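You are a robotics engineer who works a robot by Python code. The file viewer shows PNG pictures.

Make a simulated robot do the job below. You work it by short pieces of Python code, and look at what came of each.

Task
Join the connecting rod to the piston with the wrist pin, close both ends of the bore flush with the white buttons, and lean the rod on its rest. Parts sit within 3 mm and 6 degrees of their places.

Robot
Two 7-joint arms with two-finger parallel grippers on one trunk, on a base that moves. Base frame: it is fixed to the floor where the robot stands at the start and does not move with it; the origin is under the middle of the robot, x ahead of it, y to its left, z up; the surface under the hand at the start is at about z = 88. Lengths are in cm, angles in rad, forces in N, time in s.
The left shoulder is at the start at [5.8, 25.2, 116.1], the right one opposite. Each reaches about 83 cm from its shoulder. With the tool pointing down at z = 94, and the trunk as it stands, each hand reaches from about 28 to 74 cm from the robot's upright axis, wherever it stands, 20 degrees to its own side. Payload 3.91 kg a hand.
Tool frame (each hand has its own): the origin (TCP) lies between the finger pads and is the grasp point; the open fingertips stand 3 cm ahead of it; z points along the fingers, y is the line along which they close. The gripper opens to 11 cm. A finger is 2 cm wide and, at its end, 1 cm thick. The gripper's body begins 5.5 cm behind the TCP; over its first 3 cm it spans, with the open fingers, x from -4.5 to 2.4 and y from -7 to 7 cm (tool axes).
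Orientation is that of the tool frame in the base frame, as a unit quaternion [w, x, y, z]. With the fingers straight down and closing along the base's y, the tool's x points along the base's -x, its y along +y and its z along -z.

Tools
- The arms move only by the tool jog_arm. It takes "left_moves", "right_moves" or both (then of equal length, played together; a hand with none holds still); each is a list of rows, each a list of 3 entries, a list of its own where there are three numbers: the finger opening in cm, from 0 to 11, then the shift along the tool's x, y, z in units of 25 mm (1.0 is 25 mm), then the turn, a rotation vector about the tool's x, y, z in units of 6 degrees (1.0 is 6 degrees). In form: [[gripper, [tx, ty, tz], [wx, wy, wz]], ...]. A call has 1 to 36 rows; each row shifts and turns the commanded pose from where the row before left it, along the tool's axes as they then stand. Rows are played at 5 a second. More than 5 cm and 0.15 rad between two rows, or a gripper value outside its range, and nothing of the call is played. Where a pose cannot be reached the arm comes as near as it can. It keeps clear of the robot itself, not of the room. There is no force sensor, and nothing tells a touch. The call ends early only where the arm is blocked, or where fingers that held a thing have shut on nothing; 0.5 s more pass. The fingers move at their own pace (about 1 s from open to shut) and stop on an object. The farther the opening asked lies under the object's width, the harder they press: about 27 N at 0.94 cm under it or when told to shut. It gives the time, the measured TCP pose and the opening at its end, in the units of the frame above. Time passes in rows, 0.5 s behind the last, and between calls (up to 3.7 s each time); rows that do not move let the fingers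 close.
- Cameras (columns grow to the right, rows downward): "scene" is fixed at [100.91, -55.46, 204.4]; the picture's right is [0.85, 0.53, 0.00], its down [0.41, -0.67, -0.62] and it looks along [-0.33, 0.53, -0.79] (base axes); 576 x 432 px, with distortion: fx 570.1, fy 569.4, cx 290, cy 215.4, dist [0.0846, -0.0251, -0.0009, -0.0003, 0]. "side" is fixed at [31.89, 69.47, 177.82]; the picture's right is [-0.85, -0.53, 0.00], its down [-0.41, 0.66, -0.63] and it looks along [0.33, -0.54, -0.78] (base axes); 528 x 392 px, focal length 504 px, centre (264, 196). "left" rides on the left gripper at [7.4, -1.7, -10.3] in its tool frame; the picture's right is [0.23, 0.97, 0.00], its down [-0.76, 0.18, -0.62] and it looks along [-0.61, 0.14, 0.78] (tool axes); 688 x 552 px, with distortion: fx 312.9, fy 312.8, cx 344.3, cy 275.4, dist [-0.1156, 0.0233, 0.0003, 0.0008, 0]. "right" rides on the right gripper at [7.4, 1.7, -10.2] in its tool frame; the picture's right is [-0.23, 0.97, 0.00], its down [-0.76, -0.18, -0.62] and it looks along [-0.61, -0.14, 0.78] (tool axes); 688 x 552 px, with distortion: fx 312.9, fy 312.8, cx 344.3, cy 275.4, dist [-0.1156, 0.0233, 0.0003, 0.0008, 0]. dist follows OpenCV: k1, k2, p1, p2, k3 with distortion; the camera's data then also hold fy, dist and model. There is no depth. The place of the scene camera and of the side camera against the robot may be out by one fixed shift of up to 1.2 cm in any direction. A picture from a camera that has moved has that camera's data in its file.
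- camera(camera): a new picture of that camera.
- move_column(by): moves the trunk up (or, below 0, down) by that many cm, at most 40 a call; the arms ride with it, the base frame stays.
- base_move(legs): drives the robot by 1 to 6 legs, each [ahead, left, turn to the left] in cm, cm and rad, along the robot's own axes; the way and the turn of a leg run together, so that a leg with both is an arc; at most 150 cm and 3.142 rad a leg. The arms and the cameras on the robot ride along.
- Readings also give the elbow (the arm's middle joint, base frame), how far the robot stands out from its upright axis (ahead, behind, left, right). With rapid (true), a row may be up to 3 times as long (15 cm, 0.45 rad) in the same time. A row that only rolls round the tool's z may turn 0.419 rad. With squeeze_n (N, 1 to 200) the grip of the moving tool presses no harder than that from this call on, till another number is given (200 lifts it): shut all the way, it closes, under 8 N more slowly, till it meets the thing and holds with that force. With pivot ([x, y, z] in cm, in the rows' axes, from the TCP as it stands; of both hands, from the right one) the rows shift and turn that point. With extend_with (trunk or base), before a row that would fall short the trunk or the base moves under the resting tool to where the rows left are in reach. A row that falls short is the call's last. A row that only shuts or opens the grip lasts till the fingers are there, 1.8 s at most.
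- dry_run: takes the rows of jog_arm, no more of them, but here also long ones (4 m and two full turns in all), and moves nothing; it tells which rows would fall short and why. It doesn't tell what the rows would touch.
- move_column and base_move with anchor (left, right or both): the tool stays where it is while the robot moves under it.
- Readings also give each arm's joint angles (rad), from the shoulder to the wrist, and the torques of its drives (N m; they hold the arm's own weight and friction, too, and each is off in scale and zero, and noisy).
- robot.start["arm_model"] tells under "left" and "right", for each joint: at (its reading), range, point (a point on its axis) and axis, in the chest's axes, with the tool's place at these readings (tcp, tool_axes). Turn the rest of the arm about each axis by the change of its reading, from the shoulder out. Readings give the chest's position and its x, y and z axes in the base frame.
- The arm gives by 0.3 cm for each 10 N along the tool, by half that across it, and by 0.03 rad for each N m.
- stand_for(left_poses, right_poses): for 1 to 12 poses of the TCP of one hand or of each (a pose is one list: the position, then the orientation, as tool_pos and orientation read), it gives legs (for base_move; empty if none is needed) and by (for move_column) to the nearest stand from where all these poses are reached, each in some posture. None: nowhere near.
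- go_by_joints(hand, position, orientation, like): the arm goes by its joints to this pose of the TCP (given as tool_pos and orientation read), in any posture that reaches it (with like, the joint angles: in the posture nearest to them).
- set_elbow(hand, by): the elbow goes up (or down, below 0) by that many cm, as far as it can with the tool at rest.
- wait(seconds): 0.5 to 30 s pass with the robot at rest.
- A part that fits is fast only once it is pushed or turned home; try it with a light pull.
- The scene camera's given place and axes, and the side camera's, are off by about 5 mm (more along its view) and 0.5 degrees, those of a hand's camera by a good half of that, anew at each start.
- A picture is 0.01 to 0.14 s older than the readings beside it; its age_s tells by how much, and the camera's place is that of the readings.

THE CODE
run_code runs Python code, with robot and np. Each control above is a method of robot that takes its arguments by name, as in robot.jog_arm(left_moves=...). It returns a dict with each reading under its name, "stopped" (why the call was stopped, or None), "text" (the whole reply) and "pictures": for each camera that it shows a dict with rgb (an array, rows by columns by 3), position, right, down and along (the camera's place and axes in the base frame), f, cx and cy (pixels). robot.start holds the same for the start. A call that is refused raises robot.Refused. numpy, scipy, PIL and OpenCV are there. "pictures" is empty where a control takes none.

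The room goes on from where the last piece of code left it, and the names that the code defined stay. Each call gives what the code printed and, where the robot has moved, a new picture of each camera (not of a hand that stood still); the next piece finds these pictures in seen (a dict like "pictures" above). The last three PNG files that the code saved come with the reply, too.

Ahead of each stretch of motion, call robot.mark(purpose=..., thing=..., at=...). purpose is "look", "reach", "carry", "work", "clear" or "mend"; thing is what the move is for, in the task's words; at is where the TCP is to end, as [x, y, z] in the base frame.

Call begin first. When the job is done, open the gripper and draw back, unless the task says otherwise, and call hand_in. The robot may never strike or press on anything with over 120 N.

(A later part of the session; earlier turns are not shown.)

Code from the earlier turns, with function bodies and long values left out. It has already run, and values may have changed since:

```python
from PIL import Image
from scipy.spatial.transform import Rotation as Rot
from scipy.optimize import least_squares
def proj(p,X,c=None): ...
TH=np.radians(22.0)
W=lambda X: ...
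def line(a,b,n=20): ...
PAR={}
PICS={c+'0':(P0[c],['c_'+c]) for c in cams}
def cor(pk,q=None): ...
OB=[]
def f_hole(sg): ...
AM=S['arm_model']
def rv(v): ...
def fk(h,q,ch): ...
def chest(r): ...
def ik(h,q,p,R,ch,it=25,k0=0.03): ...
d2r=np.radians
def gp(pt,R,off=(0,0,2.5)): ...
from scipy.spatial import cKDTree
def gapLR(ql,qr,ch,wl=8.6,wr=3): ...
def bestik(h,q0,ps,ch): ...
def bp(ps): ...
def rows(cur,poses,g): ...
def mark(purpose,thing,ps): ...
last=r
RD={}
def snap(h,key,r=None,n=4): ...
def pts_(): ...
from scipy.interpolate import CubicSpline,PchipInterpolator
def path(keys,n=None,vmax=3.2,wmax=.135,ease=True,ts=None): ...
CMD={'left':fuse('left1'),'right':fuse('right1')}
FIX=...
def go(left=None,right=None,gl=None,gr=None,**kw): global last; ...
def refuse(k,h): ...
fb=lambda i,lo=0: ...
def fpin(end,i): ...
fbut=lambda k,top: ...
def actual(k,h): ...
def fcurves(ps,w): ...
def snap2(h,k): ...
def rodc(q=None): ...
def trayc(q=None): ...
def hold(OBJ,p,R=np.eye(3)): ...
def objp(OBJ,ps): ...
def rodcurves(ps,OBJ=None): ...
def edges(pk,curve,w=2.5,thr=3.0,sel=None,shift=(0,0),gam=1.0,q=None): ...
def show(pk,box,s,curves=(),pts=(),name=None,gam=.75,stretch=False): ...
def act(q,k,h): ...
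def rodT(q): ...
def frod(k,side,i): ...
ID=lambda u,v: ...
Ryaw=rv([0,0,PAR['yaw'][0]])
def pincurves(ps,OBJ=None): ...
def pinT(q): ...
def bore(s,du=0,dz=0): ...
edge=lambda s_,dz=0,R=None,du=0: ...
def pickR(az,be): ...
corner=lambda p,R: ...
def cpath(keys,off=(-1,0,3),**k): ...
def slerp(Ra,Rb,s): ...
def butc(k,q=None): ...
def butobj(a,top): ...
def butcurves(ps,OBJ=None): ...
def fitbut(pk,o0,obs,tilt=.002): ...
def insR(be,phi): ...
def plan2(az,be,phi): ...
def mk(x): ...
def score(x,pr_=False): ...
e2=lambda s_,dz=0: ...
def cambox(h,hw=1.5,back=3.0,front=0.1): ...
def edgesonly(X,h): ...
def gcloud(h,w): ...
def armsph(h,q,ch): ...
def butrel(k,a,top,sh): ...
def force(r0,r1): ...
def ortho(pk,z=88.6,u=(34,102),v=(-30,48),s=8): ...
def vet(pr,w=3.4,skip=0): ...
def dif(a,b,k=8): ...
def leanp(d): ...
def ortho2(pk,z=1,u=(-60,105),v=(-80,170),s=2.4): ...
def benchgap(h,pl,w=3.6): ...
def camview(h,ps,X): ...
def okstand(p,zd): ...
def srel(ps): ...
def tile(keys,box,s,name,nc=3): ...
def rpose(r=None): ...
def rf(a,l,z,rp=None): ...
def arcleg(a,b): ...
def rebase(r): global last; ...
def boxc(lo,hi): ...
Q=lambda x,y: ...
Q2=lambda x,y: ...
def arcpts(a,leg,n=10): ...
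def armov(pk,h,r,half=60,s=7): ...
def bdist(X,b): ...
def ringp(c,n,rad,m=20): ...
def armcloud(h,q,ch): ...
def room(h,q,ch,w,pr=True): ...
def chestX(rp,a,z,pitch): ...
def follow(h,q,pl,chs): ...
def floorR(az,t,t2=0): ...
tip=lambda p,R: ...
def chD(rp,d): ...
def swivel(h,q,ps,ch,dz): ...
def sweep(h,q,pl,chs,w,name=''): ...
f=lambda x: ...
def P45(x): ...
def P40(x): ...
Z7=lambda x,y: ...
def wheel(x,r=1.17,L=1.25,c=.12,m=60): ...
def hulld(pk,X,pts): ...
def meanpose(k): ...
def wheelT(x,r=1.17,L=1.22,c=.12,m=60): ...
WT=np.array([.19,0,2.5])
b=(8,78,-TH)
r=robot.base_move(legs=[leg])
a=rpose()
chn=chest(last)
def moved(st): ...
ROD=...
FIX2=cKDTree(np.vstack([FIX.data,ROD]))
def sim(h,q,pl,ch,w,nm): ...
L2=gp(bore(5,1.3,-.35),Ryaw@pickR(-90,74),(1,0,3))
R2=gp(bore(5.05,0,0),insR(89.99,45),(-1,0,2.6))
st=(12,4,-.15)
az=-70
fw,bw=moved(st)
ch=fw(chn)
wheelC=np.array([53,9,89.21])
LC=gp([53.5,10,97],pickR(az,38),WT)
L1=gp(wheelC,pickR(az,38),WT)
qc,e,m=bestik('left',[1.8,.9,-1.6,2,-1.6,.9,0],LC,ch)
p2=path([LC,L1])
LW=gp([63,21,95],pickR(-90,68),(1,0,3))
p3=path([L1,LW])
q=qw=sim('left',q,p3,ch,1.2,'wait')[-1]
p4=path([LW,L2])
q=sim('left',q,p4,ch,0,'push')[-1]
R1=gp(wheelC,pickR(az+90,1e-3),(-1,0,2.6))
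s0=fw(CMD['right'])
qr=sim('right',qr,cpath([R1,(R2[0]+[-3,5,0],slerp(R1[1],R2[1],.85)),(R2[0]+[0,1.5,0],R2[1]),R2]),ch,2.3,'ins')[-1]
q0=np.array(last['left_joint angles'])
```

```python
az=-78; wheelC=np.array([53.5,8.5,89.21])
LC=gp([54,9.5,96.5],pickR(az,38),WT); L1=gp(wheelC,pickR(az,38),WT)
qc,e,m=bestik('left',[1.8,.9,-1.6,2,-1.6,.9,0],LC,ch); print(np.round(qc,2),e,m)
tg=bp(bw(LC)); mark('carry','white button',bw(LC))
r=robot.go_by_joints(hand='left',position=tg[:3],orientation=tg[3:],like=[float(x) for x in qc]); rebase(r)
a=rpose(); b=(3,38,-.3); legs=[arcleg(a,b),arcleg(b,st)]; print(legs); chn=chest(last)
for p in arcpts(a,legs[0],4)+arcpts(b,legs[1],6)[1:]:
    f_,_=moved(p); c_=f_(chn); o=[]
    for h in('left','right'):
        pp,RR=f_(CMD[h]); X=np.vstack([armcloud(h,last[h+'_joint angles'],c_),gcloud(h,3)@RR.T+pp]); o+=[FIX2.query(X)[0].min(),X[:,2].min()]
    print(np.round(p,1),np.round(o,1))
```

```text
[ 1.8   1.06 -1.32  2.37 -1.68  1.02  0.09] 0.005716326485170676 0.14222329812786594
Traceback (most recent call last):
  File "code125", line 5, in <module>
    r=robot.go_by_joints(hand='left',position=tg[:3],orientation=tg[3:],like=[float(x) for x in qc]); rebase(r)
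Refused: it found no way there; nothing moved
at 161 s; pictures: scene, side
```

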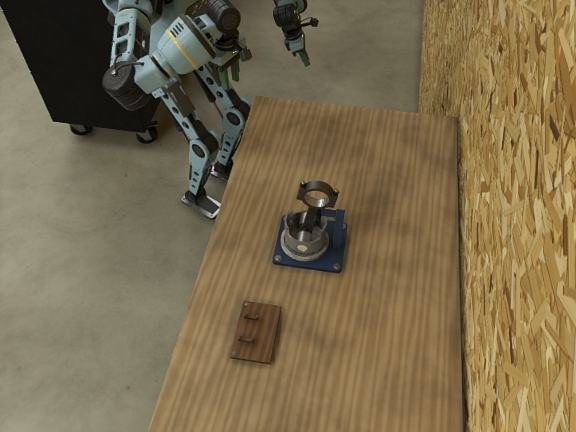

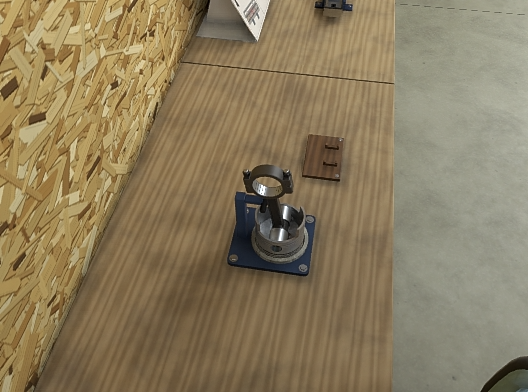

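```python
q0=np.array(last['left_joint angles']); chn=chest(last); a=rpose()
def jpath(qm,n=16,tm=.5):
    f=PchipInterpolator([0,tm,1],[q0,qm,qc]); w=np.ones(n); w[0]=w[-1]=.4; w[1]=w[-2]=.8; s=np.cumsum(w)/w.sum(); return f(np.minimum(s,1))
def cost(x):
    qm=np.r_[x[:5],0,x[5]]; ps=[fk('left',q,chn)[:2] for q in np.vstack([q0,jpath(qm,8,.55)])]
    return np.r_[np.concatenate([np.r_[(b[0]-a_[0])/25,Rot.from_matrix(b[1]@a_[1].T).as_rotvec()] for a_,b in zip(ps,ps[1:])]),.15*(qm-(q0+qc)/2),5*max(0,qm[3]-2.3)]
s=least_squares(cost,[1.1,1,-1.2,2.15,-1,-.6]); qm=np.r_[s.x[:5],0,s.x[5]]; print(qm.round(2))
keys=[CMD['left']]+[fk('left',q,chn)[:2] for q in jpath(qm,10,.55)[1:]]; pl=path(keys,vmax=3.8,wmax=.125)
qs=sim('left',q0,pl,chn,1.2,'lift')
for p,q in zip(pl,qs): print(p[0].round(),p[1][:,2].round(2),q.round(2))
print(robot.dry_run(left_moves=rows(CMD['left'],pl+[bw(p) for p in p3+p4],0)[:36])['text'])
```

```text
[ 1.28  1.52 -1.66  2.3  -0.93  0.   -0.84]
lift 20 err 0.000 marg 0.14 zmin 74.1 fix 79.0 [ 2.28  1.06 -1.86  2.37 -1.62  0.77  0.12] [ 52. 117. 118.]
[48. 91. 71.] [ 0.41  0.03 -0.91] [ 0.64  0.97 -1.06  2.3   0.17 -1.51 -1.39]
[50. 92. 71.] [ 0.47 -0.03 -0.88] [ 0.63  1.04 -1.06  2.3   0.1  -1.4  -1.41]
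[51. 93. 72.] [ 0.54 -0.11 -0.83] [ 0.61  1.11 -1.07  2.3  -0.   -1.26 -1.41]
[52. 93. 73.] [ 0.59 -0.2  -0.78] [ 0.58  1.17 -1.07  2.3  -0.11 -1.12 -1.4 ]
[53. 93. 74.] [ 0.61 -0.3  -0.73] [ 0.56  1.24 -1.06  2.3  -0.2  -0.97 -1.38]
[53. 93. 75.] [ 0.6  -0.41 -0.69] [ 0.55  1.31 -1.05  2.3  -0.27 -0.8  -1.34]
[53. 92. 76.] [ 0.56 -0.52 -0.65] [ 0.53  1.38 -1.04  2.3  -0.36 -0.64 -1.29]
[53. 92. 77.] [ 0.5  -0.61 -0.61] [ 0.52  1.42 -1.02  2.3  -0.45 -0.49 -1.23]
[52. 91. 79.] [ 0.42 -0.7  -0.58] [ 0.51  1.46 -0.99  2.3  -0.53 -0.35 -1.18]
[51. 90. 80.] [ 0.33 -0.76 -0.55] [ 0.52  1.49 -0.97  2.3  -0.58 -0.21 -1.15]
[50. 89. 81.] [ 0.23 -0.81 -0.54] [ 0.62  1.5  -1.03  2.3  -0.49 -0.07 -1.27]
[49. 88. 83.] [ 0.12 -0.84 -0.54] [ 1.59  1.51 -1.96  2.3  -0.57  0.03 -1.2 ]
[49. 87. 84.] [ 0.01 -0.84 -0.55] [ 2.01  1.48 -2.33  2.3  -0.83  0.14 -0.94]
[48. 86. 85.] [-0.09 -0.82 -0.57] [ 2.09  1.44 -2.33  2.31 -1.    0.25 -0.77]
[48. 84. 87.] [-0.17 -0.77 -0.62] [ 2.13  1.38 -2.27  2.32 -1.15  0.37 -0.59]
[48. 82. 89.] [-0.2  -0.7  -0.68] [ 2.17  1.3  -2.19  2.33 -1.29  0.49 -0.41]
[49. 80. 91.] [-0.18 -0.65 -0.74] [ 2.22  1.21 -2.1   2.35 -1.41  0.59 -0.22]
[50. 78. 94.] [-0.12 -0.62 -0.78] [ 2.27  1.13 -2.01  2.36 -1.52  0.67 -0.05]
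[50. 76. 97.] [-0.06 -0.61 -0.79] [ 2.29  1.08 -1.92  2.37 -1.59  0.73  0.07]
[50. 75. 98.] [-0.03 -0.62 -0.79] [ 2.28  1.06 -1.86  2.37 -1.62  0.77  0.12]
every row is in reach
at 161 s; pictures: scene, side
```

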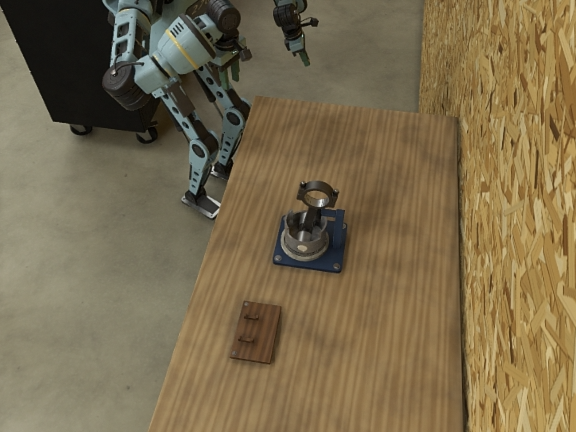

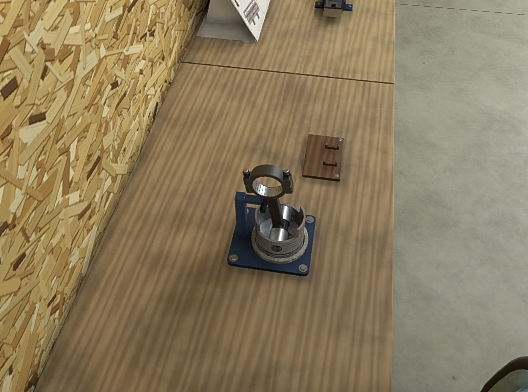

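```python
best=None
for q2 in(1.0,1.15):
  for q5 in(-.7,-1.0,-1.3):
    for q1,q3 in((1.0,-1.15),(1.2,-1.25),(.85,-1.0)):
        qm=np.array([q1,q2,q3,2.25,q5,0,-1.75-q5])
        keys=[CMD['left']]+[fk('left',q,chn)[:2] for q in jpath(qm,10,.55)[1:]]; pl=path(keys,vmax=3.8,wmax=.125)
        q=q0; Qs=[q]
        for p in pl: q,e=ik('left',q,*p,chn); Qs.append(q)
        Qs=np.array(Qs); j=np.abs(np.diff(Qs,axis=0)).max(); c=j*20+len(pl)+(100 if q[5]<0 else 0)
        if best is None or c<best[0]: best=(c,j,qm,pl,q)
_,j,qm,pl,q=best; print(j,qm,len(pl),q.round(2))
t=robot.dry_run(left_moves=rows(CMD['left'],pl+[bw(p) for p in p3+p4],0)[:36])['text']; print(t)
if t.startswith('every') and j<.4:
    mark('carry','white button',pl[-1]); r=go(left=pl,gl=0)
    a=rpose(); b=(3,38,-.3); legs=[arcleg(a,b),arcleg(b,st)]; print(legs); chn=chest(last)
    for p in arcpts(a,legs[0],4)+arcpts(b,legs[1],6)[1:]:
        f_,_=moved(p); c_=f_(chn); o=[]
        for h in('left','right'):
            pp,RR=f_(CMD[h]); X=np.vstack([armcloud(h,last[h+'_joint angles'],c_),gcloud(h,3)@RR.T+pp]); o+=[FIX2.query(X)[0].min(),X[:,2].min()]
        print(np.round(p,1),np.round(o,1))
```

```text
0.29552938955483876 [ 0.85  1.15 -1.    2.25 -1.    0.   -0.75] 23 [ 2.39  1.04 -1.99  2.37 -1.6   0.71  0.12]
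every row is in reach
t 166.2 stopped None chest [-17.2, 75.73, 114.52] [-40.2, 11.3]
left w 1.17 read-cmd [-0.15   0.243  0.207] [ 0.001 -0.001  0.001] fk-cmd [-0.022  0.17   0.179] [-0.    -0.002  0.004] 
   q [2.238, 1.068, -1.798, 2.377, -1.62, 0.806, 0.122] tau [7.82, -0.19, 6.21, -0.65, -0.04, -0.65, -0.09]
right w 3.41 read-cmd [-0.189  0.066  0.21 ] [0. 0. 0.] fk-cmd [-0.15  -0.084  0.127] [ 0.    -0.001 -0.001] 
   q [1.642, 1.021, -0.82, 2.194, -1.496, 2.016, 1.159] tau [11.09, 3.04, 7.38, -0.85, -0.14, -0.14, -0.05]
[[9.042278925248231, -39.820535994307974, 0.10397243543875251], [16.37410968711747, -31.164250650106855, 0.15]]
[ 8.2 78.5 -0.4] [75.4 95.4 40.7 99.4]
[ 6.5 68.4 -0.4] [66.8 95.4 33.3 99.4]
[ 5.1 58.3 -0.4] [58.2 95.4 26.8 99.4]
[ 3.9 48.2 -0.3] [49.7 95.4 21.8 99.4]
[ 3.  38.  -0.3] [41.2 95.4 19.3 99.4]
[ 4.1 32.2 -0.3] [36.5 95.4 17.3 99.4]
[ 5.4 26.5 -0.2] [31.7 95.4 16.3 99.4]
[ 6.9 20.8 -0.2] [26.9 95.4 16.8 99.4]
[ 8.4 15.2 -0.2] [22.2 95.4 16.1 99.4]
[10.1  9.6 -0.2] [17.4 95.4 16.7 99.4]
[12.   4.  -0.1] [12.6 95.4 18.8 99.4]
at 166 s; pictures: scene, left, side
```

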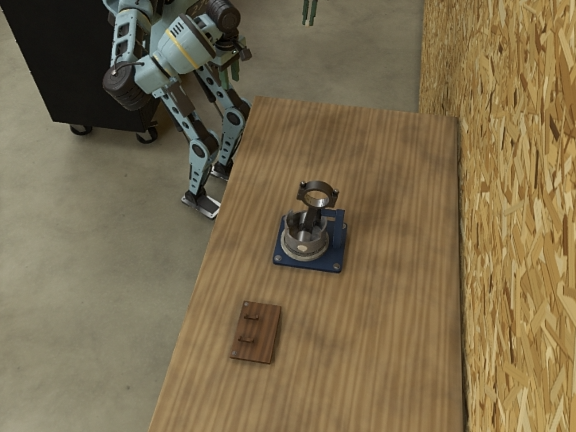

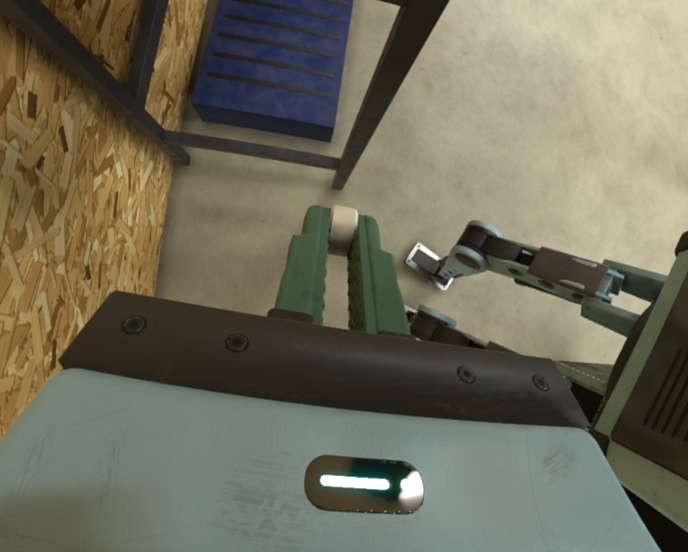

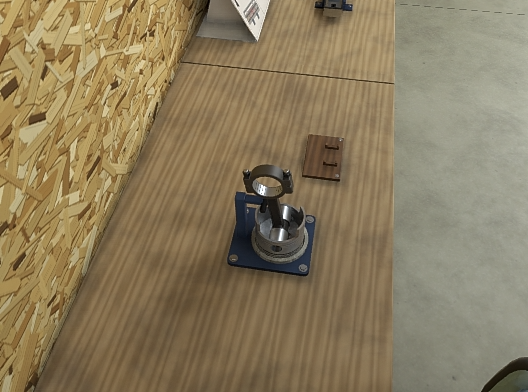

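```python
mark('carry','white button',LC); r=robot.base_move(legs=legs); rebase(r)
for h in('left','right'): snap2(h,h+'51'); CMD[h]=meanpose(h+'51')
snap('scene','scene51'); snap('side','side51')
```

```text
173.3 None robot [12.087  4.209 -0.143] out [49.8, 29.1, 59.8, 60.1] chest [ 16.847   3.418 114.47 ] [0.4379, 0.1084, 0.8925] [-40.0, 11.5]
left [53.947 11.768 98.45 ] elbow [ 44.279  52.948 116.55 ] [2.236, 1.072, -1.798, 2.377, -1.618, 0.806, 0.117] 1.17
right [ 47.567 -30.316 102.55 ] elbow [ 29.518 -51.551 108.25 ] [1.642, 1.023, -0.82, 2.194, -1.496, 2.016, 1.159] 3.41
left51 read [53.947 11.768 98.45 ] cam-read [-0.147 -0.178  0.029] [ 0.004  0.005 -0.   ] fk-read [-0.049 -0.004 -0.026] [ 0.002  0.001 -0.002]
right51 read [ 47.567 -30.316 102.55 ] cam-read [-0.027  0.034 -0.033] [-0.001  0.001 -0.002] fk-read [-0.006  0.007 -0.019] [-0.001 -0.    -0.   ]
at 173 s; pictures: scene, right, left, side
```

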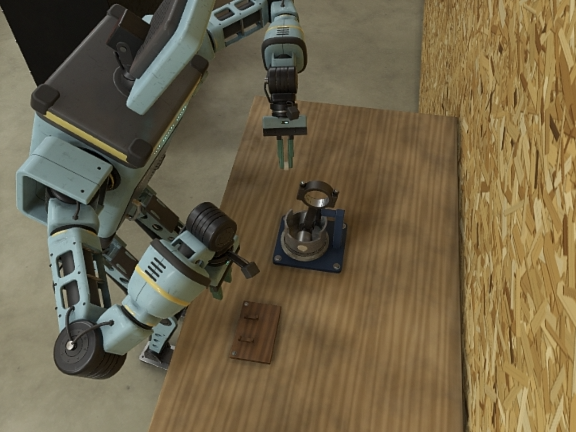

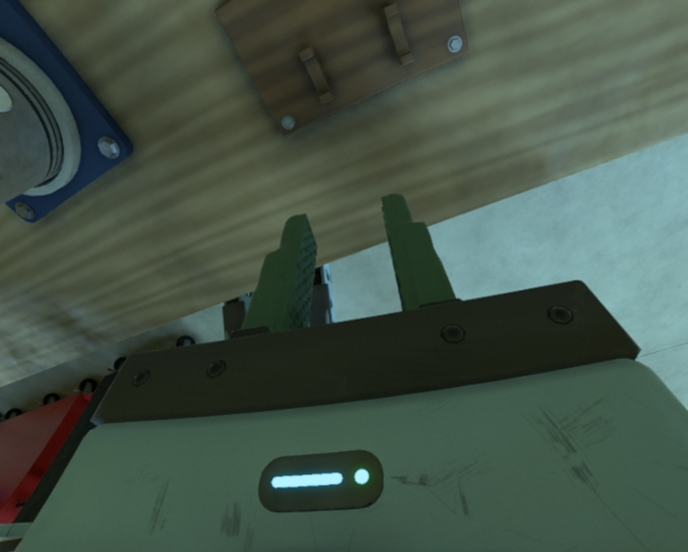

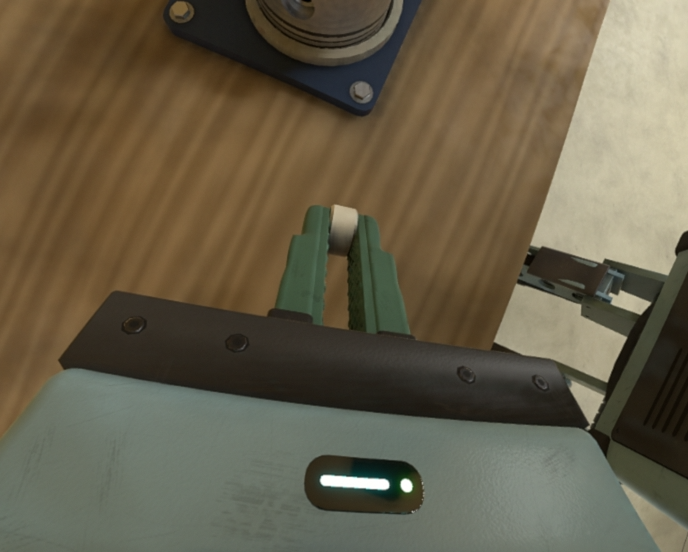

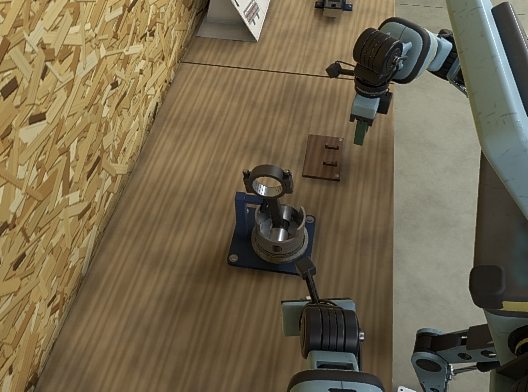

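```python
print({k:np.round(v,2).tolist() for k,v in PAR.items() if not k.startswith('n_')})
cs=[f_hole(1)(PAR),f_hole(-1)(PAR),pts_()]
show('left51',(150,0,430,130),5,cs,name='a.png'); show('right51',(0,0,480,240),3,cs,name='b.png');
print([ (o[0],o[1],o[5]) for o in OB[-14:]])
```

```text
{'c_scene': [-0.56, 1.28, -0.88, -0.01, -0.0, -0.0], 'c_side': [0.61, 0.01, 0.27, 0.0, 0.0, -0.0], 'c_left': [0.18, -0.07, -0.17, 0.0, -0.0, 0.0], 'c_right': [-0.13, 0.12, 0.05, 0.01, 0.0, -0.01], 'b_nm': [56.28, -13.72, 89.16], 'b_np': [56.27, -1.41, 89.14], 'b_fp': [70.67, -1.44, 89.14], 'but1': [57.72, -32.46, 90.23], 'but2': [57.3, -36.88, 90.23], 't_np': [51.37, -27.48, 89.11], 't_nm': [51.42, -39.67, 89.11], 'small': [91.6, 5.83, 90.42], 'big': [90.88, 20.33, 90.46], 'pin_p': [53.3, -29.81, 90.95], 'sk_np': [58.08, -4.71, 97.5], 'sk_nm': [58.23, -10.46, 97.34], 'pc': [61.98, -7.58], 'Rp': [5.04], 'zb': [93.04], 'rb': [1.2], 'zt': [97.43], 'zl': [95.19], 'g': [1.25], 'ro': [1.88], 'yaw': [0.01], 'ft': [0.98, 0.09, 3.02], 'scr': [2.33, 2.53, 4.61, -6.35], 'rr': [1.16, 1.69, 2.78, 3.54, 2.27], 'pin_m': [53.3, -37.41, 90.95], 'pr': [0.72, 1.17, 0.16, 7.59], 'br': [1.18, 1.25, 0.12], 'Ri': [4.6], 'rod': [-0.04, -0.0, 0.12, -0.0, -0.0, -0.0], 'rL': [14.47, 1.16], 'pinh': [-0.03, -0.11, -0.01, -0.0, 0.0, -0.0], 'b_fm': [70.67, -13.77, 89.23], 'buth': [-0.02, -0.02, -0.02, 0.0, -0.0, 0.0], 'but3': [67.3, 5.08, 89.3]}
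[('but3', 'scene27', 'p'), ('b3t', 'right27', 'c'), ('b3tt', 'right27', 'c'), ('b3b', 'right27', 'c'), ('b_fp', 'right28', 'p'), ('hole+', 'right28', 'c'), ('b3', 'right28', 'c'), ('b3', 'right28', 'c'), ('b_fp', 'right31', 'p'), ('b_np', 'right31', 'p'), ('hole+', 'right31', 'c'), ('hole+', 'right35', 'c'), ('b_fp', 'right35', 'p'), ('b_np', 'right35', 'p')]
at 173 s; pictures: a.png, b.png
```

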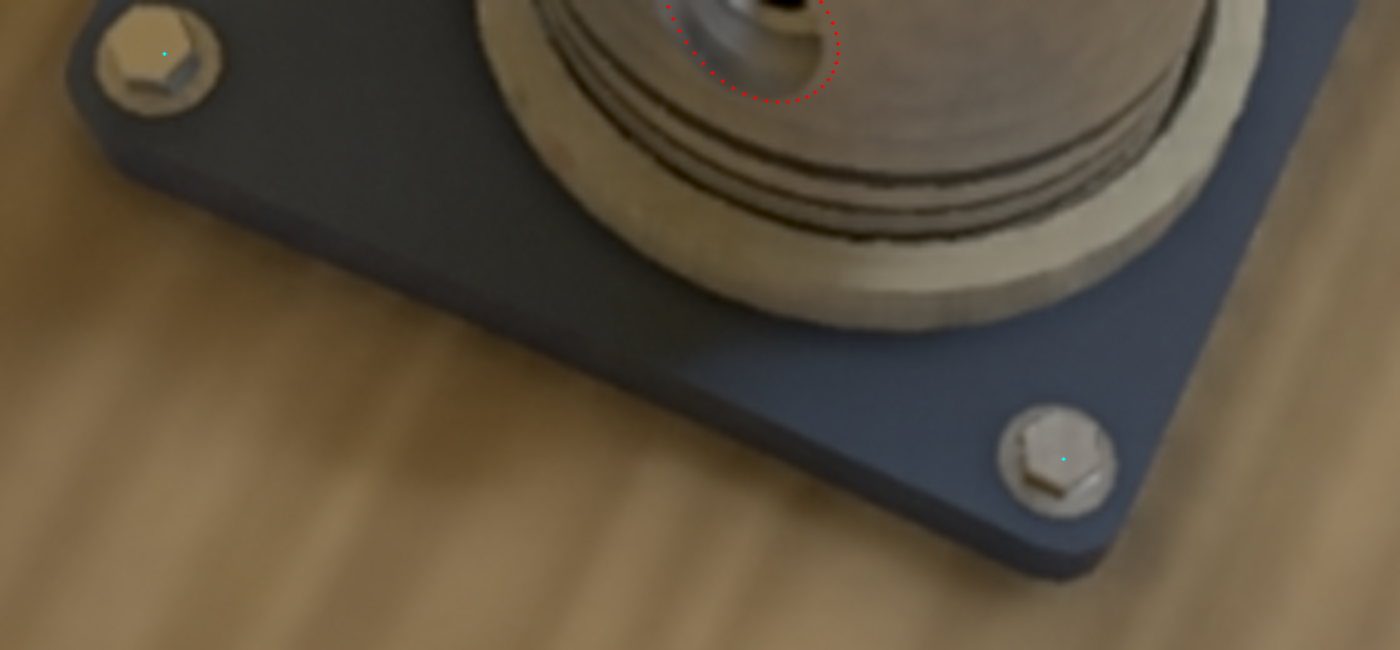

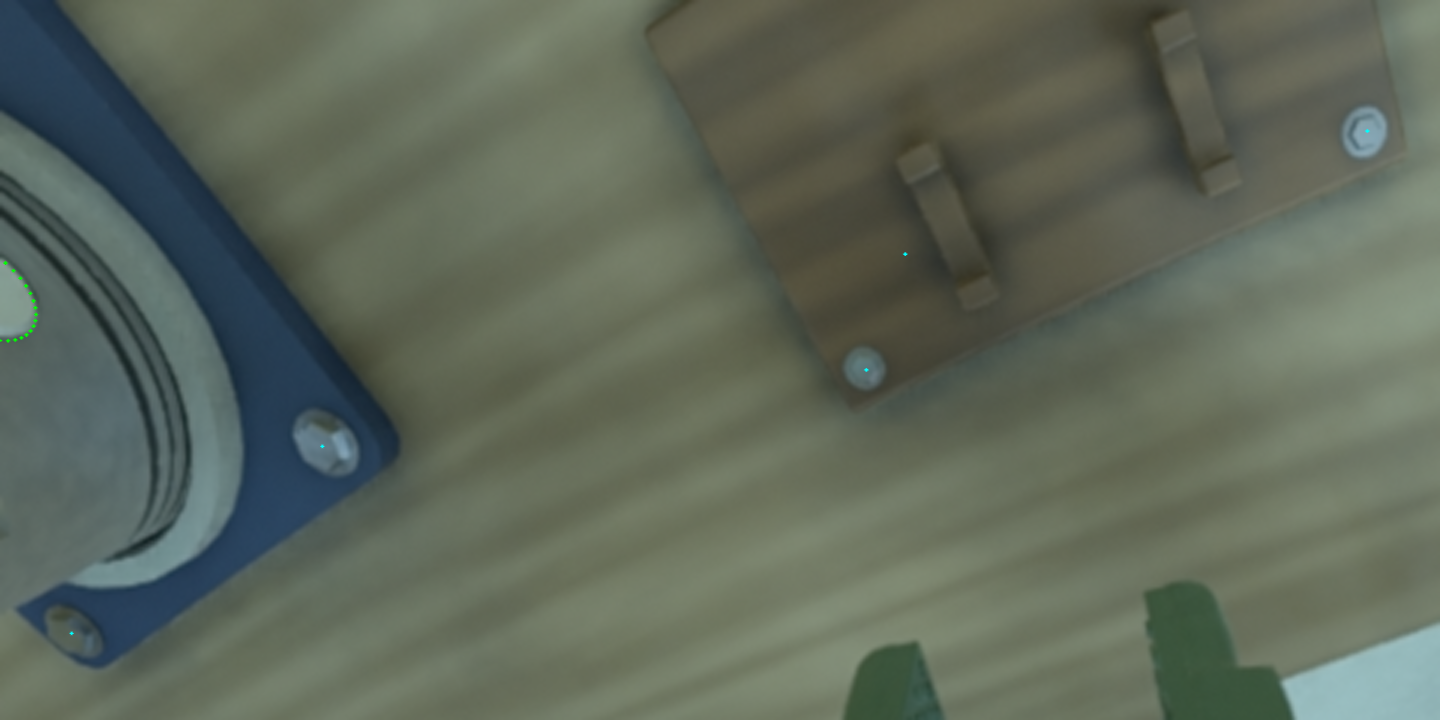

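```python
az=-77; wheelC=np.array([55,7.5,89.21]); ch=chest(last)
L1=gp(wheelC,pickR(az,24),WT); p2=path([CMD['left'],(L1[0]+[0,0,.9],L1[1])],n=4)+[(L1[0]+[0,0,d],L1[1]) for d in(.4,.12,0,0)]
q=sim('left',last['left_joint angles'],p2,ch,1.2,'set')[-1]
LW=gp([63,19,95],pickR(-90,68),(1,0,3)); p3=path([L1,(L1[0]+[-.2,1,3],L1[1]),LW]); q=sim('left',q,p3,ch,2.4,'wait')[-1]; sim('left',q,path([LW,L2]),ch,0,'push')
t=robot.dry_run(left_moves=rows(CMD['left'],p2+p3+path([LW,L2]),0))['text']; print(t)
if t.startswith('every'):
    mark('carry','white button',L1); r=go(left=p2+[L1]*2,gl=[0]*len(p2)+[1.55,2.4],squeeze_n=8)
    snap2('left','left52'); snap('scene','scene52'); show('left52',(290,170,400,280),8,wheel([*wheelC[:2],d2r(az+90),wheelC[2]]),name='a.png')
```

```text
set 8 err 0.000 marg 0.16 zmin 94.9 fix 11.2 [ 2.02  0.82 -1.71  2.24 -1.79  1.05  0.26] [ 50.  47. 113.]
wait 10 err 0.000 marg 0.23 zmin 93.3 fix 11.5 [ 1.53  1.26 -1.3   1.83 -0.56  0.86 -1.46] [ 38.  57. 108.]
push 8 err 0.000 marg 0.65 zmin 89.9 fix 7.1 [ 1.57  0.77 -1.42  1.79 -0.81  0.44 -1.2 ] [ 48.  46. 102.]
every row is in reach
t 175.7 stopped None chest [14.47, 9.38, 114.58] [-40.0, 11.5]
left w 2.37 read-cmd [-0.033 -0.075  0.003] [-0.002 -0.003 -0.003] fk-cmd [ 0.14  -0.102 -0.037] [-0.003 -0.003 -0.003] 
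   q [2.161, 0.799, -1.883, 2.239, -1.761, 0.934, 0.281] tau [10.35, 0.4, 6.6, 0.68, -0.07, -0.32, -0.06]
right w 3.41 read-cmd [ 0.07  -0.189  0.117] [ 0.001 -0.     0.001] fk-cmd [ 0.114 -0.132 -0.027] [-0.    -0.     0.001] 
   q [1.639, 1.023, -0.822, 2.194, -1.499, 2.014, 1.157] tau [10.99, 2.63, 7.62, -0.82, -0.1, -0.14, -0.07]
left52 read [54.699  8.585 91.42 ] cam-read [-0.057 -0.064 -0.069] [0.001 0.002 0.   ] fk-read [ 0.174 -0.027 -0.04 ] [-0.    -0.    -0.001]
at 176 s; pictures: scene, left, side, a.png
```

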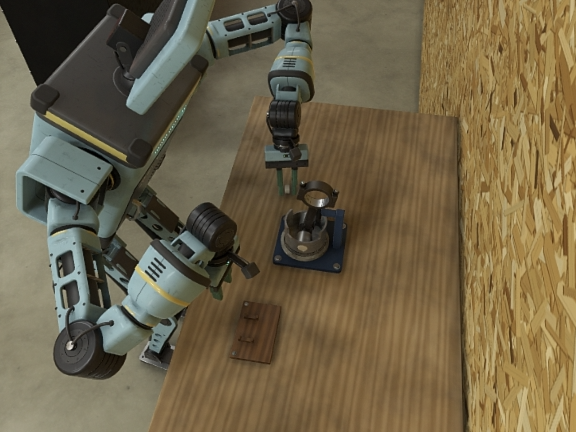

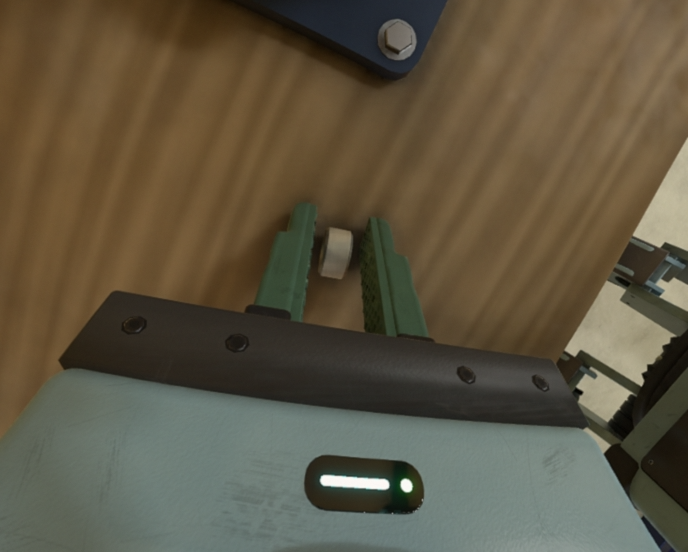

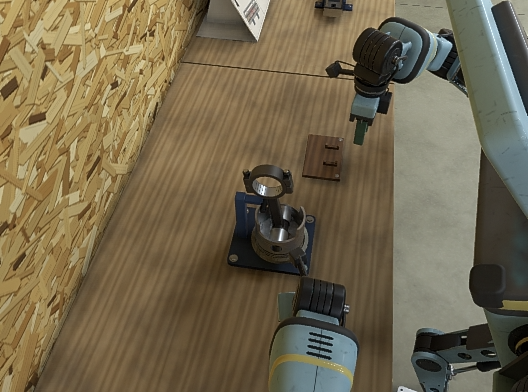

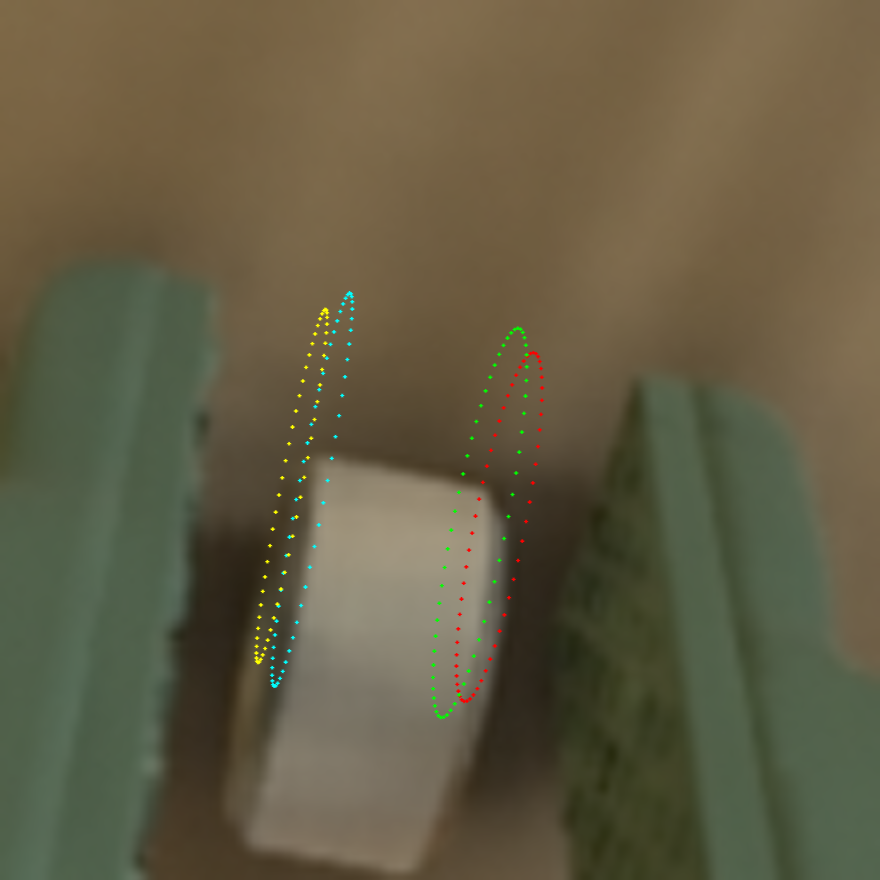

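```python
snap('left','left53',n=10); refuse('left53','left'); RD['left53']['cmd']=CMD['left']
print(np.abs(PICS['left53'][0]['rgb']-PICS['left52'][0]['rgb'])[220:285,315:360].mean())
S53=np.array([(330,458),(400,472),(470,484),(270,852),(340,862),(400,871),(497,507),(507,560),(226,790)])/8+[290,170]
s=least_squares(lambda x:np.r_[hulld('left53',np.vstack(wheel([*x,89.21])),S53),(x[2]-d2r(13))*10],[55,8.5,d2r(13)]); w53=np.r_[s.x,89.21]; print(w53,np.degrees(w53[2]),s.fun.round(1))
Image.fromarray(np.hstack([show('left53',(310,218,365,288),14,c,stretch=True,gam=.8) for c in((),wheel(w53))])).save('a.png')
```

```text
left53 read [54.699  8.585 91.42 ] cam-read [-0.057 -0.064 -0.069] [0.001 0.002 0.   ] fk-read [ 0.174 -0.027 -0.04 ] [-0.    -0.    -0.001]
0.680074074074074
[54.776  8.446  0.225 89.21 ] 12.902830026144406 [ 0.1  0.1  0.4  0.5  0.2 -0.   0.1  0.1  0.2 -0. ]
at 176 s; pictures: a.png
```

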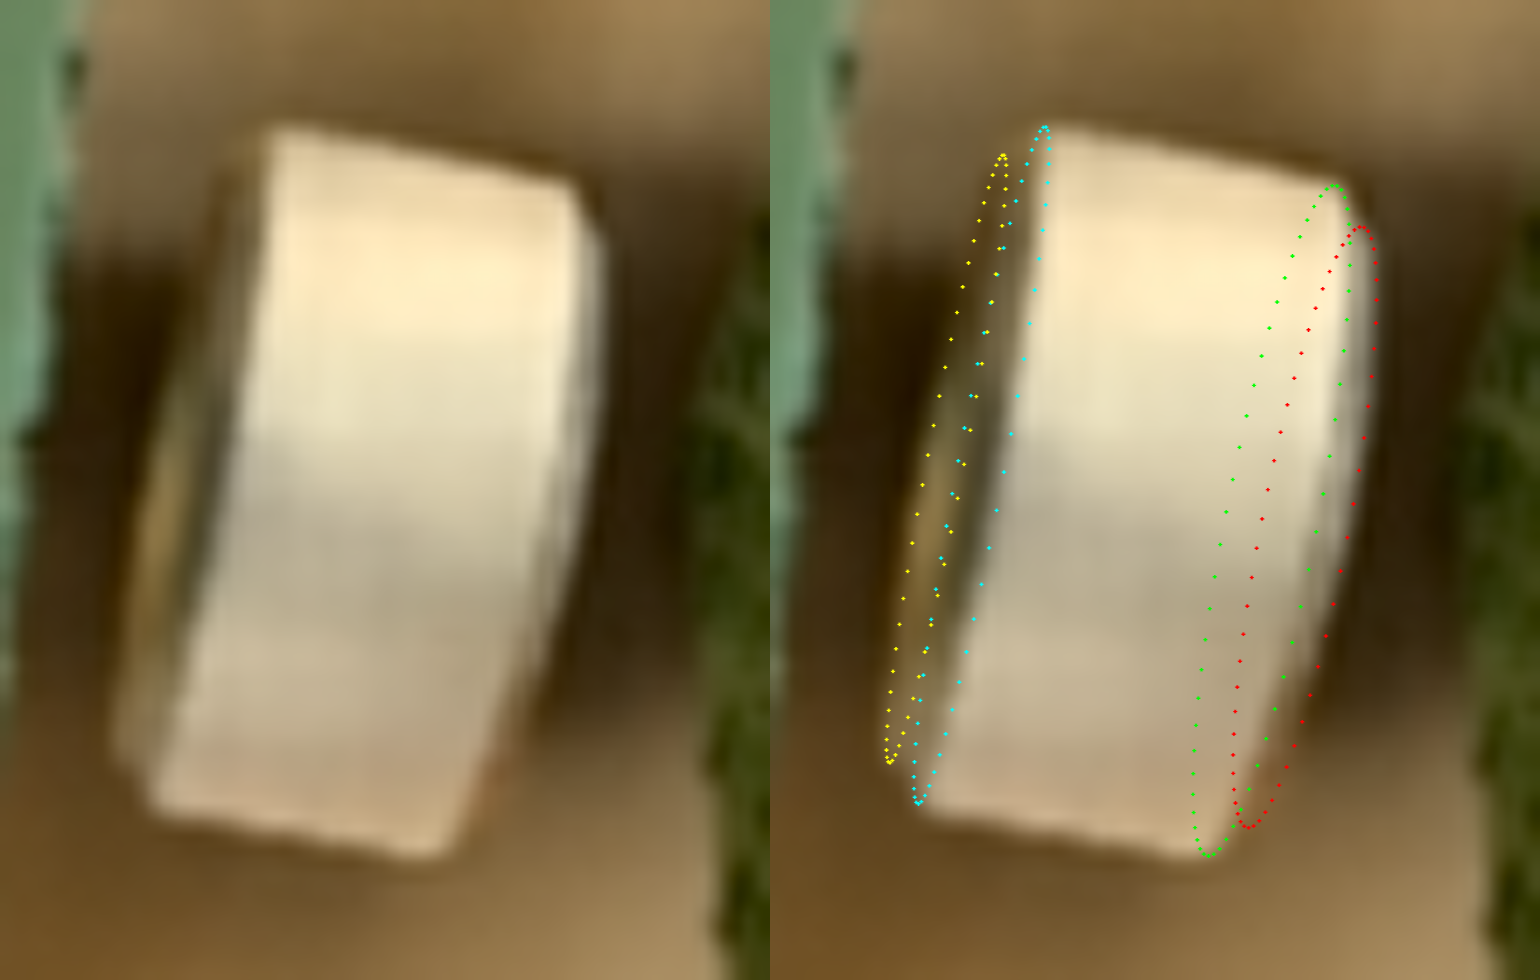

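```python
ch=chest(last); wc=np.array([w53[0]+.08,w53[1],89.22]); GO=np.array([-1.125,0,2.6])
R1=gp(wc,pickR(13,1e-3),GO); RH=(R1[0]+[0,0,2.0],R1[1]); s0=CMD['right']
prr=path([s0,(np.array([47.5,-6,100]),slerp(s0[1],R1[1],.7)),(R1[0]+[-1.2,-1,4.5],R1[1]),RH],vmax=3.6)
LW=gp([63,19,95],pickR(-90,68),(1,0,3)); pll=path([CMD['left'],(L1[0]+[-.15,.6,3],L1[1]),(L1[0]+[1,3,5],slerp(L1[1],LW[1],.2)),LW],ts=[0,2.5,4.5,11],n=12); pll+=[LW]*(len(prr)-len(pll))
ql=sim('left',last['left_joint angles'],pll,ch,2.4,'L'); qr=sim('right',last['right_joint angles'],prr,ch,3.6,'R'); g=np.array([gapLR(x,y,ch,2.4,3.6) for x,y in zip(ql,qr)]).min(0); print(g)
fx=min(FIX2.query(np.vstack([armcloud('right',q,ch),gcloud('right',3.6)@p[1].T+p[0]]))[0].min() for q,p in zip(qr,prr))
qr2=sim('right',qr[-1],[R1],ch,3.6,'down')
t=robot.dry_run(left_moves=rows(CMD['left'],pll,2.4),right_moves=rows(CMD['right'],prr,3.6))['text']; print(t,fx)
```

```text
L 14 err 0.000 marg 0.24 zmin 93.3 fix 11.3 [ 1.57  1.27 -1.35  1.83 -0.54  0.85 -1.48] [ 38.  57. 109.]
R 14 err 0.000 marg 0.03 zmin 98.3 fix 2.3 [ 2.08 -0.07 -1.64  1.49 -1.53  1.5   1.2 ] [ 49. -21. 115.]
[ 7.078 15.946]
down 1 err 0.000 marg 0.32 zmin 96.3 fix 1.8 [ 2.05 -0.08 -1.67  1.49 -1.55  1.47  1.2 ] [ 49. -21. 114.]
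every row is in reach 2.346985867629261
at 176 s; pictures: scene, side
```

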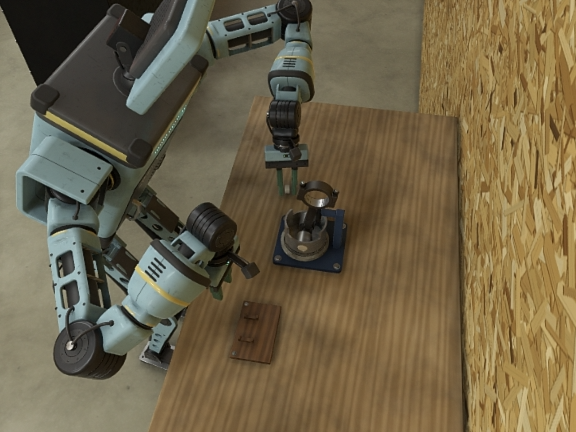

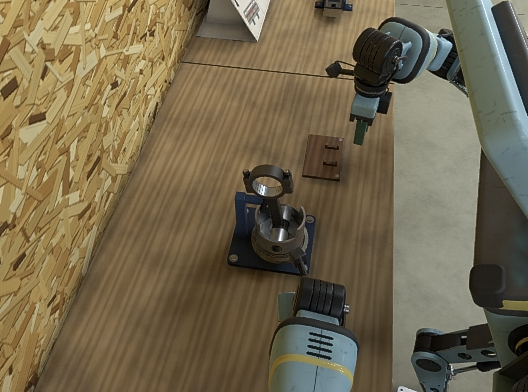

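```python
Image.fromarray(np.hstack([show('scene51',(285,165,355,235),11,[ROD]),show('side51',(233,150,303,220),11,[ROD])])).save('a.png')
X=armcloud('right',qr2[-1],ch); d,i=FIX2.query(X); j=d.argmin(); print(X[j],FIX2.data[i[j]])
```

```text
[ 59.714  -5.103 110.396] [ 60.761  -6.2   109.423]
at 176 s; pictures: a.png
```

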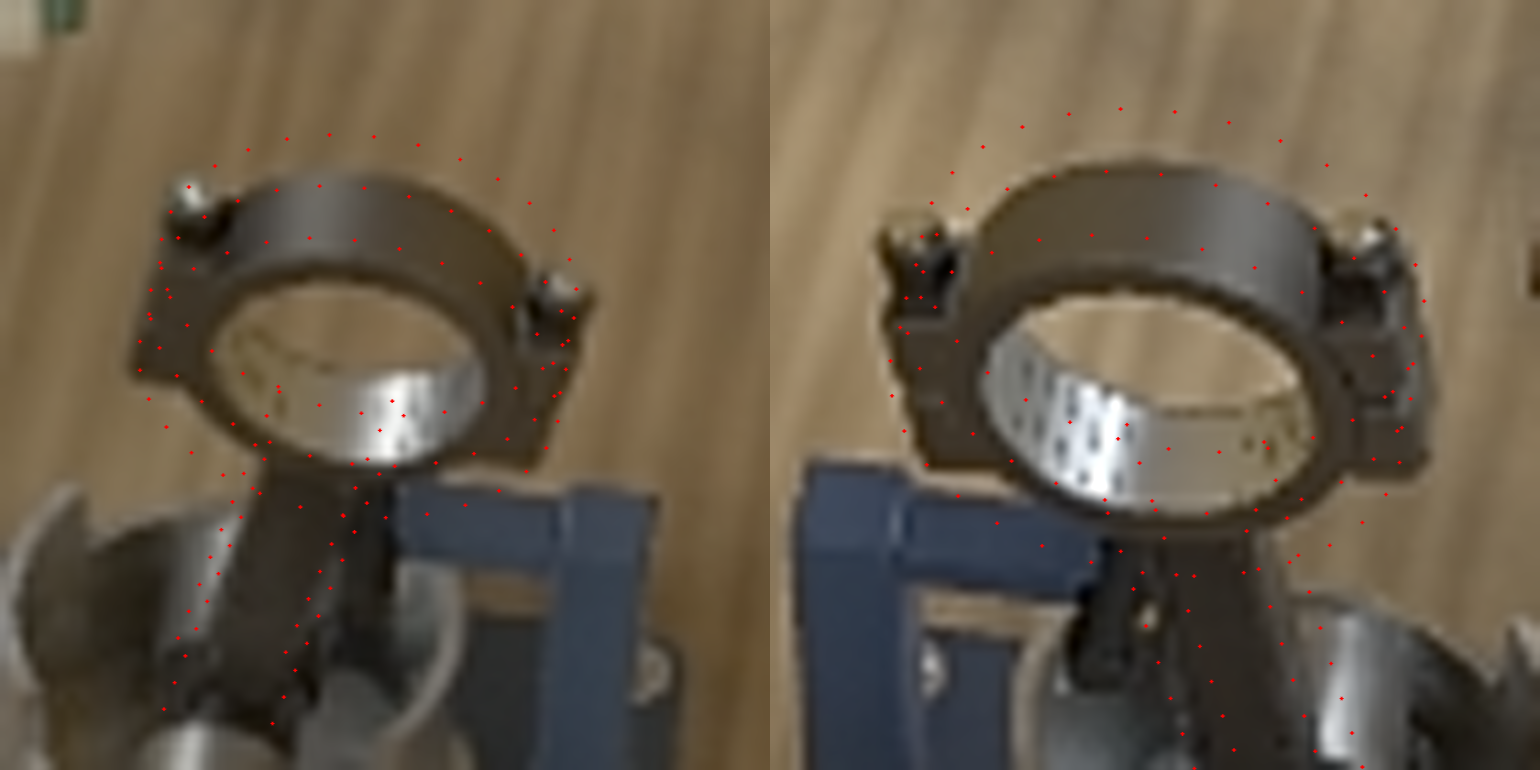

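```python
R1=gp(wc,pickR(13,3),GO); RH=(R1[0]+[-.2,0,1.8],R1[1])
prr=path([s0,(np.array([47,-6,100]),slerp(s0[1],R1[1],.7)),(R1[0]+[-1.5,-1,4.5],R1[1]),RH],vmax=3.4); pll=pll[:12]+[LW]*(len(prr)-12)
qr=sim('right',last['right_joint angles'],prr+[R1],ch,3.6,'R')
t=robot.dry_run(left_moves=rows(CMD['left'],pll,2.4),right_moves=rows(CMD['right'],prr,3.6))['text']; print(t)
if t.startswith('every'):
    mark('reach','white button',RH); r=go(left=pll,right=prr,gl=[2.4]*8+[0]*(len(pll)-8),gr=3.6,squeeze_n=200)
    print(FIX2.query(armcloud('right',r['right_joint angles'],chest(r)))[0].min())
    snap2('left','left54'); snap2('right','right54')
    def around(pk,X,half,s,cs=(),**k):
        uv=proj(PICS[pk][0],W(np.array([X],float)),cor(pk))[0]; x,y=int(uv[0])-half,max(0,int(uv[1])-half); print(pk,'origin',x,y); return show(pk,(x,y,x+2*half,y+2*half),s,cs,**k)
    Image.fromarray(np.hstack([around(k,wc,40,10,wheel([*wc[:2],d2r(13),wc[2]],r=1.18)) for k in('right54','left54')])).save('a.png')
```

```text
R 16 err 0.000 marg 0.03 zmin 96.3 fix 2.2 [ 2.06 -0.06 -1.68  1.54 -1.6   1.45  1.24] [ 49. -22. 114.]
every row is in reach
t 179.5 stopped None chest [14.39, 9.3, 114.64] [-40.0, 11.5]
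left w 0.0 read-cmd [ 0.02  -0.238 -0.097] [ 0.005  0.002 -0.003] fk-cmd [-0.007 -0.121  0.081] [ 0.003  0.    -0.002] 
   q [1.702, 1.272, -1.506, 1.824, -0.485, 0.836, -1.524] tau [8.64, 3.69, 7.24, 1.31, 0.73, 0.02, -0.04]
right w 3.41 read-cmd [-0.032 -0.183 -0.045] [ 0.002 -0.002  0.005] fk-cmd [-0.05  -0.052  0.075] [ 0.003 -0.     0.006] 
   q [1.951, -0.056, -1.51, 1.555, -1.709, 1.614, 1.227] tau [15.04, -1.35, 9.23, -0.05, -0.28, -0.27, -0.05]
2.313041085170176
left54 read [63.02  21.918 95.1  ] cam-read [ 0.025 -0.005  0.088] [-0.     0.002  0.   ] fk-read [-0.027  0.117  0.177] [-0.001 -0.001  0.001]
right54 read [55.586  8.485 93.63 ] cam-read [0.064 0.155 0.046] [-0.001  0.004 -0.003] fk-read [-0.018  0.131  0.12 ] [0.001 0.002 0.001]
right54 origin 310 186
left54 origin 393 142
at 179 s; pictures: scene, right, left, side, a.png
```

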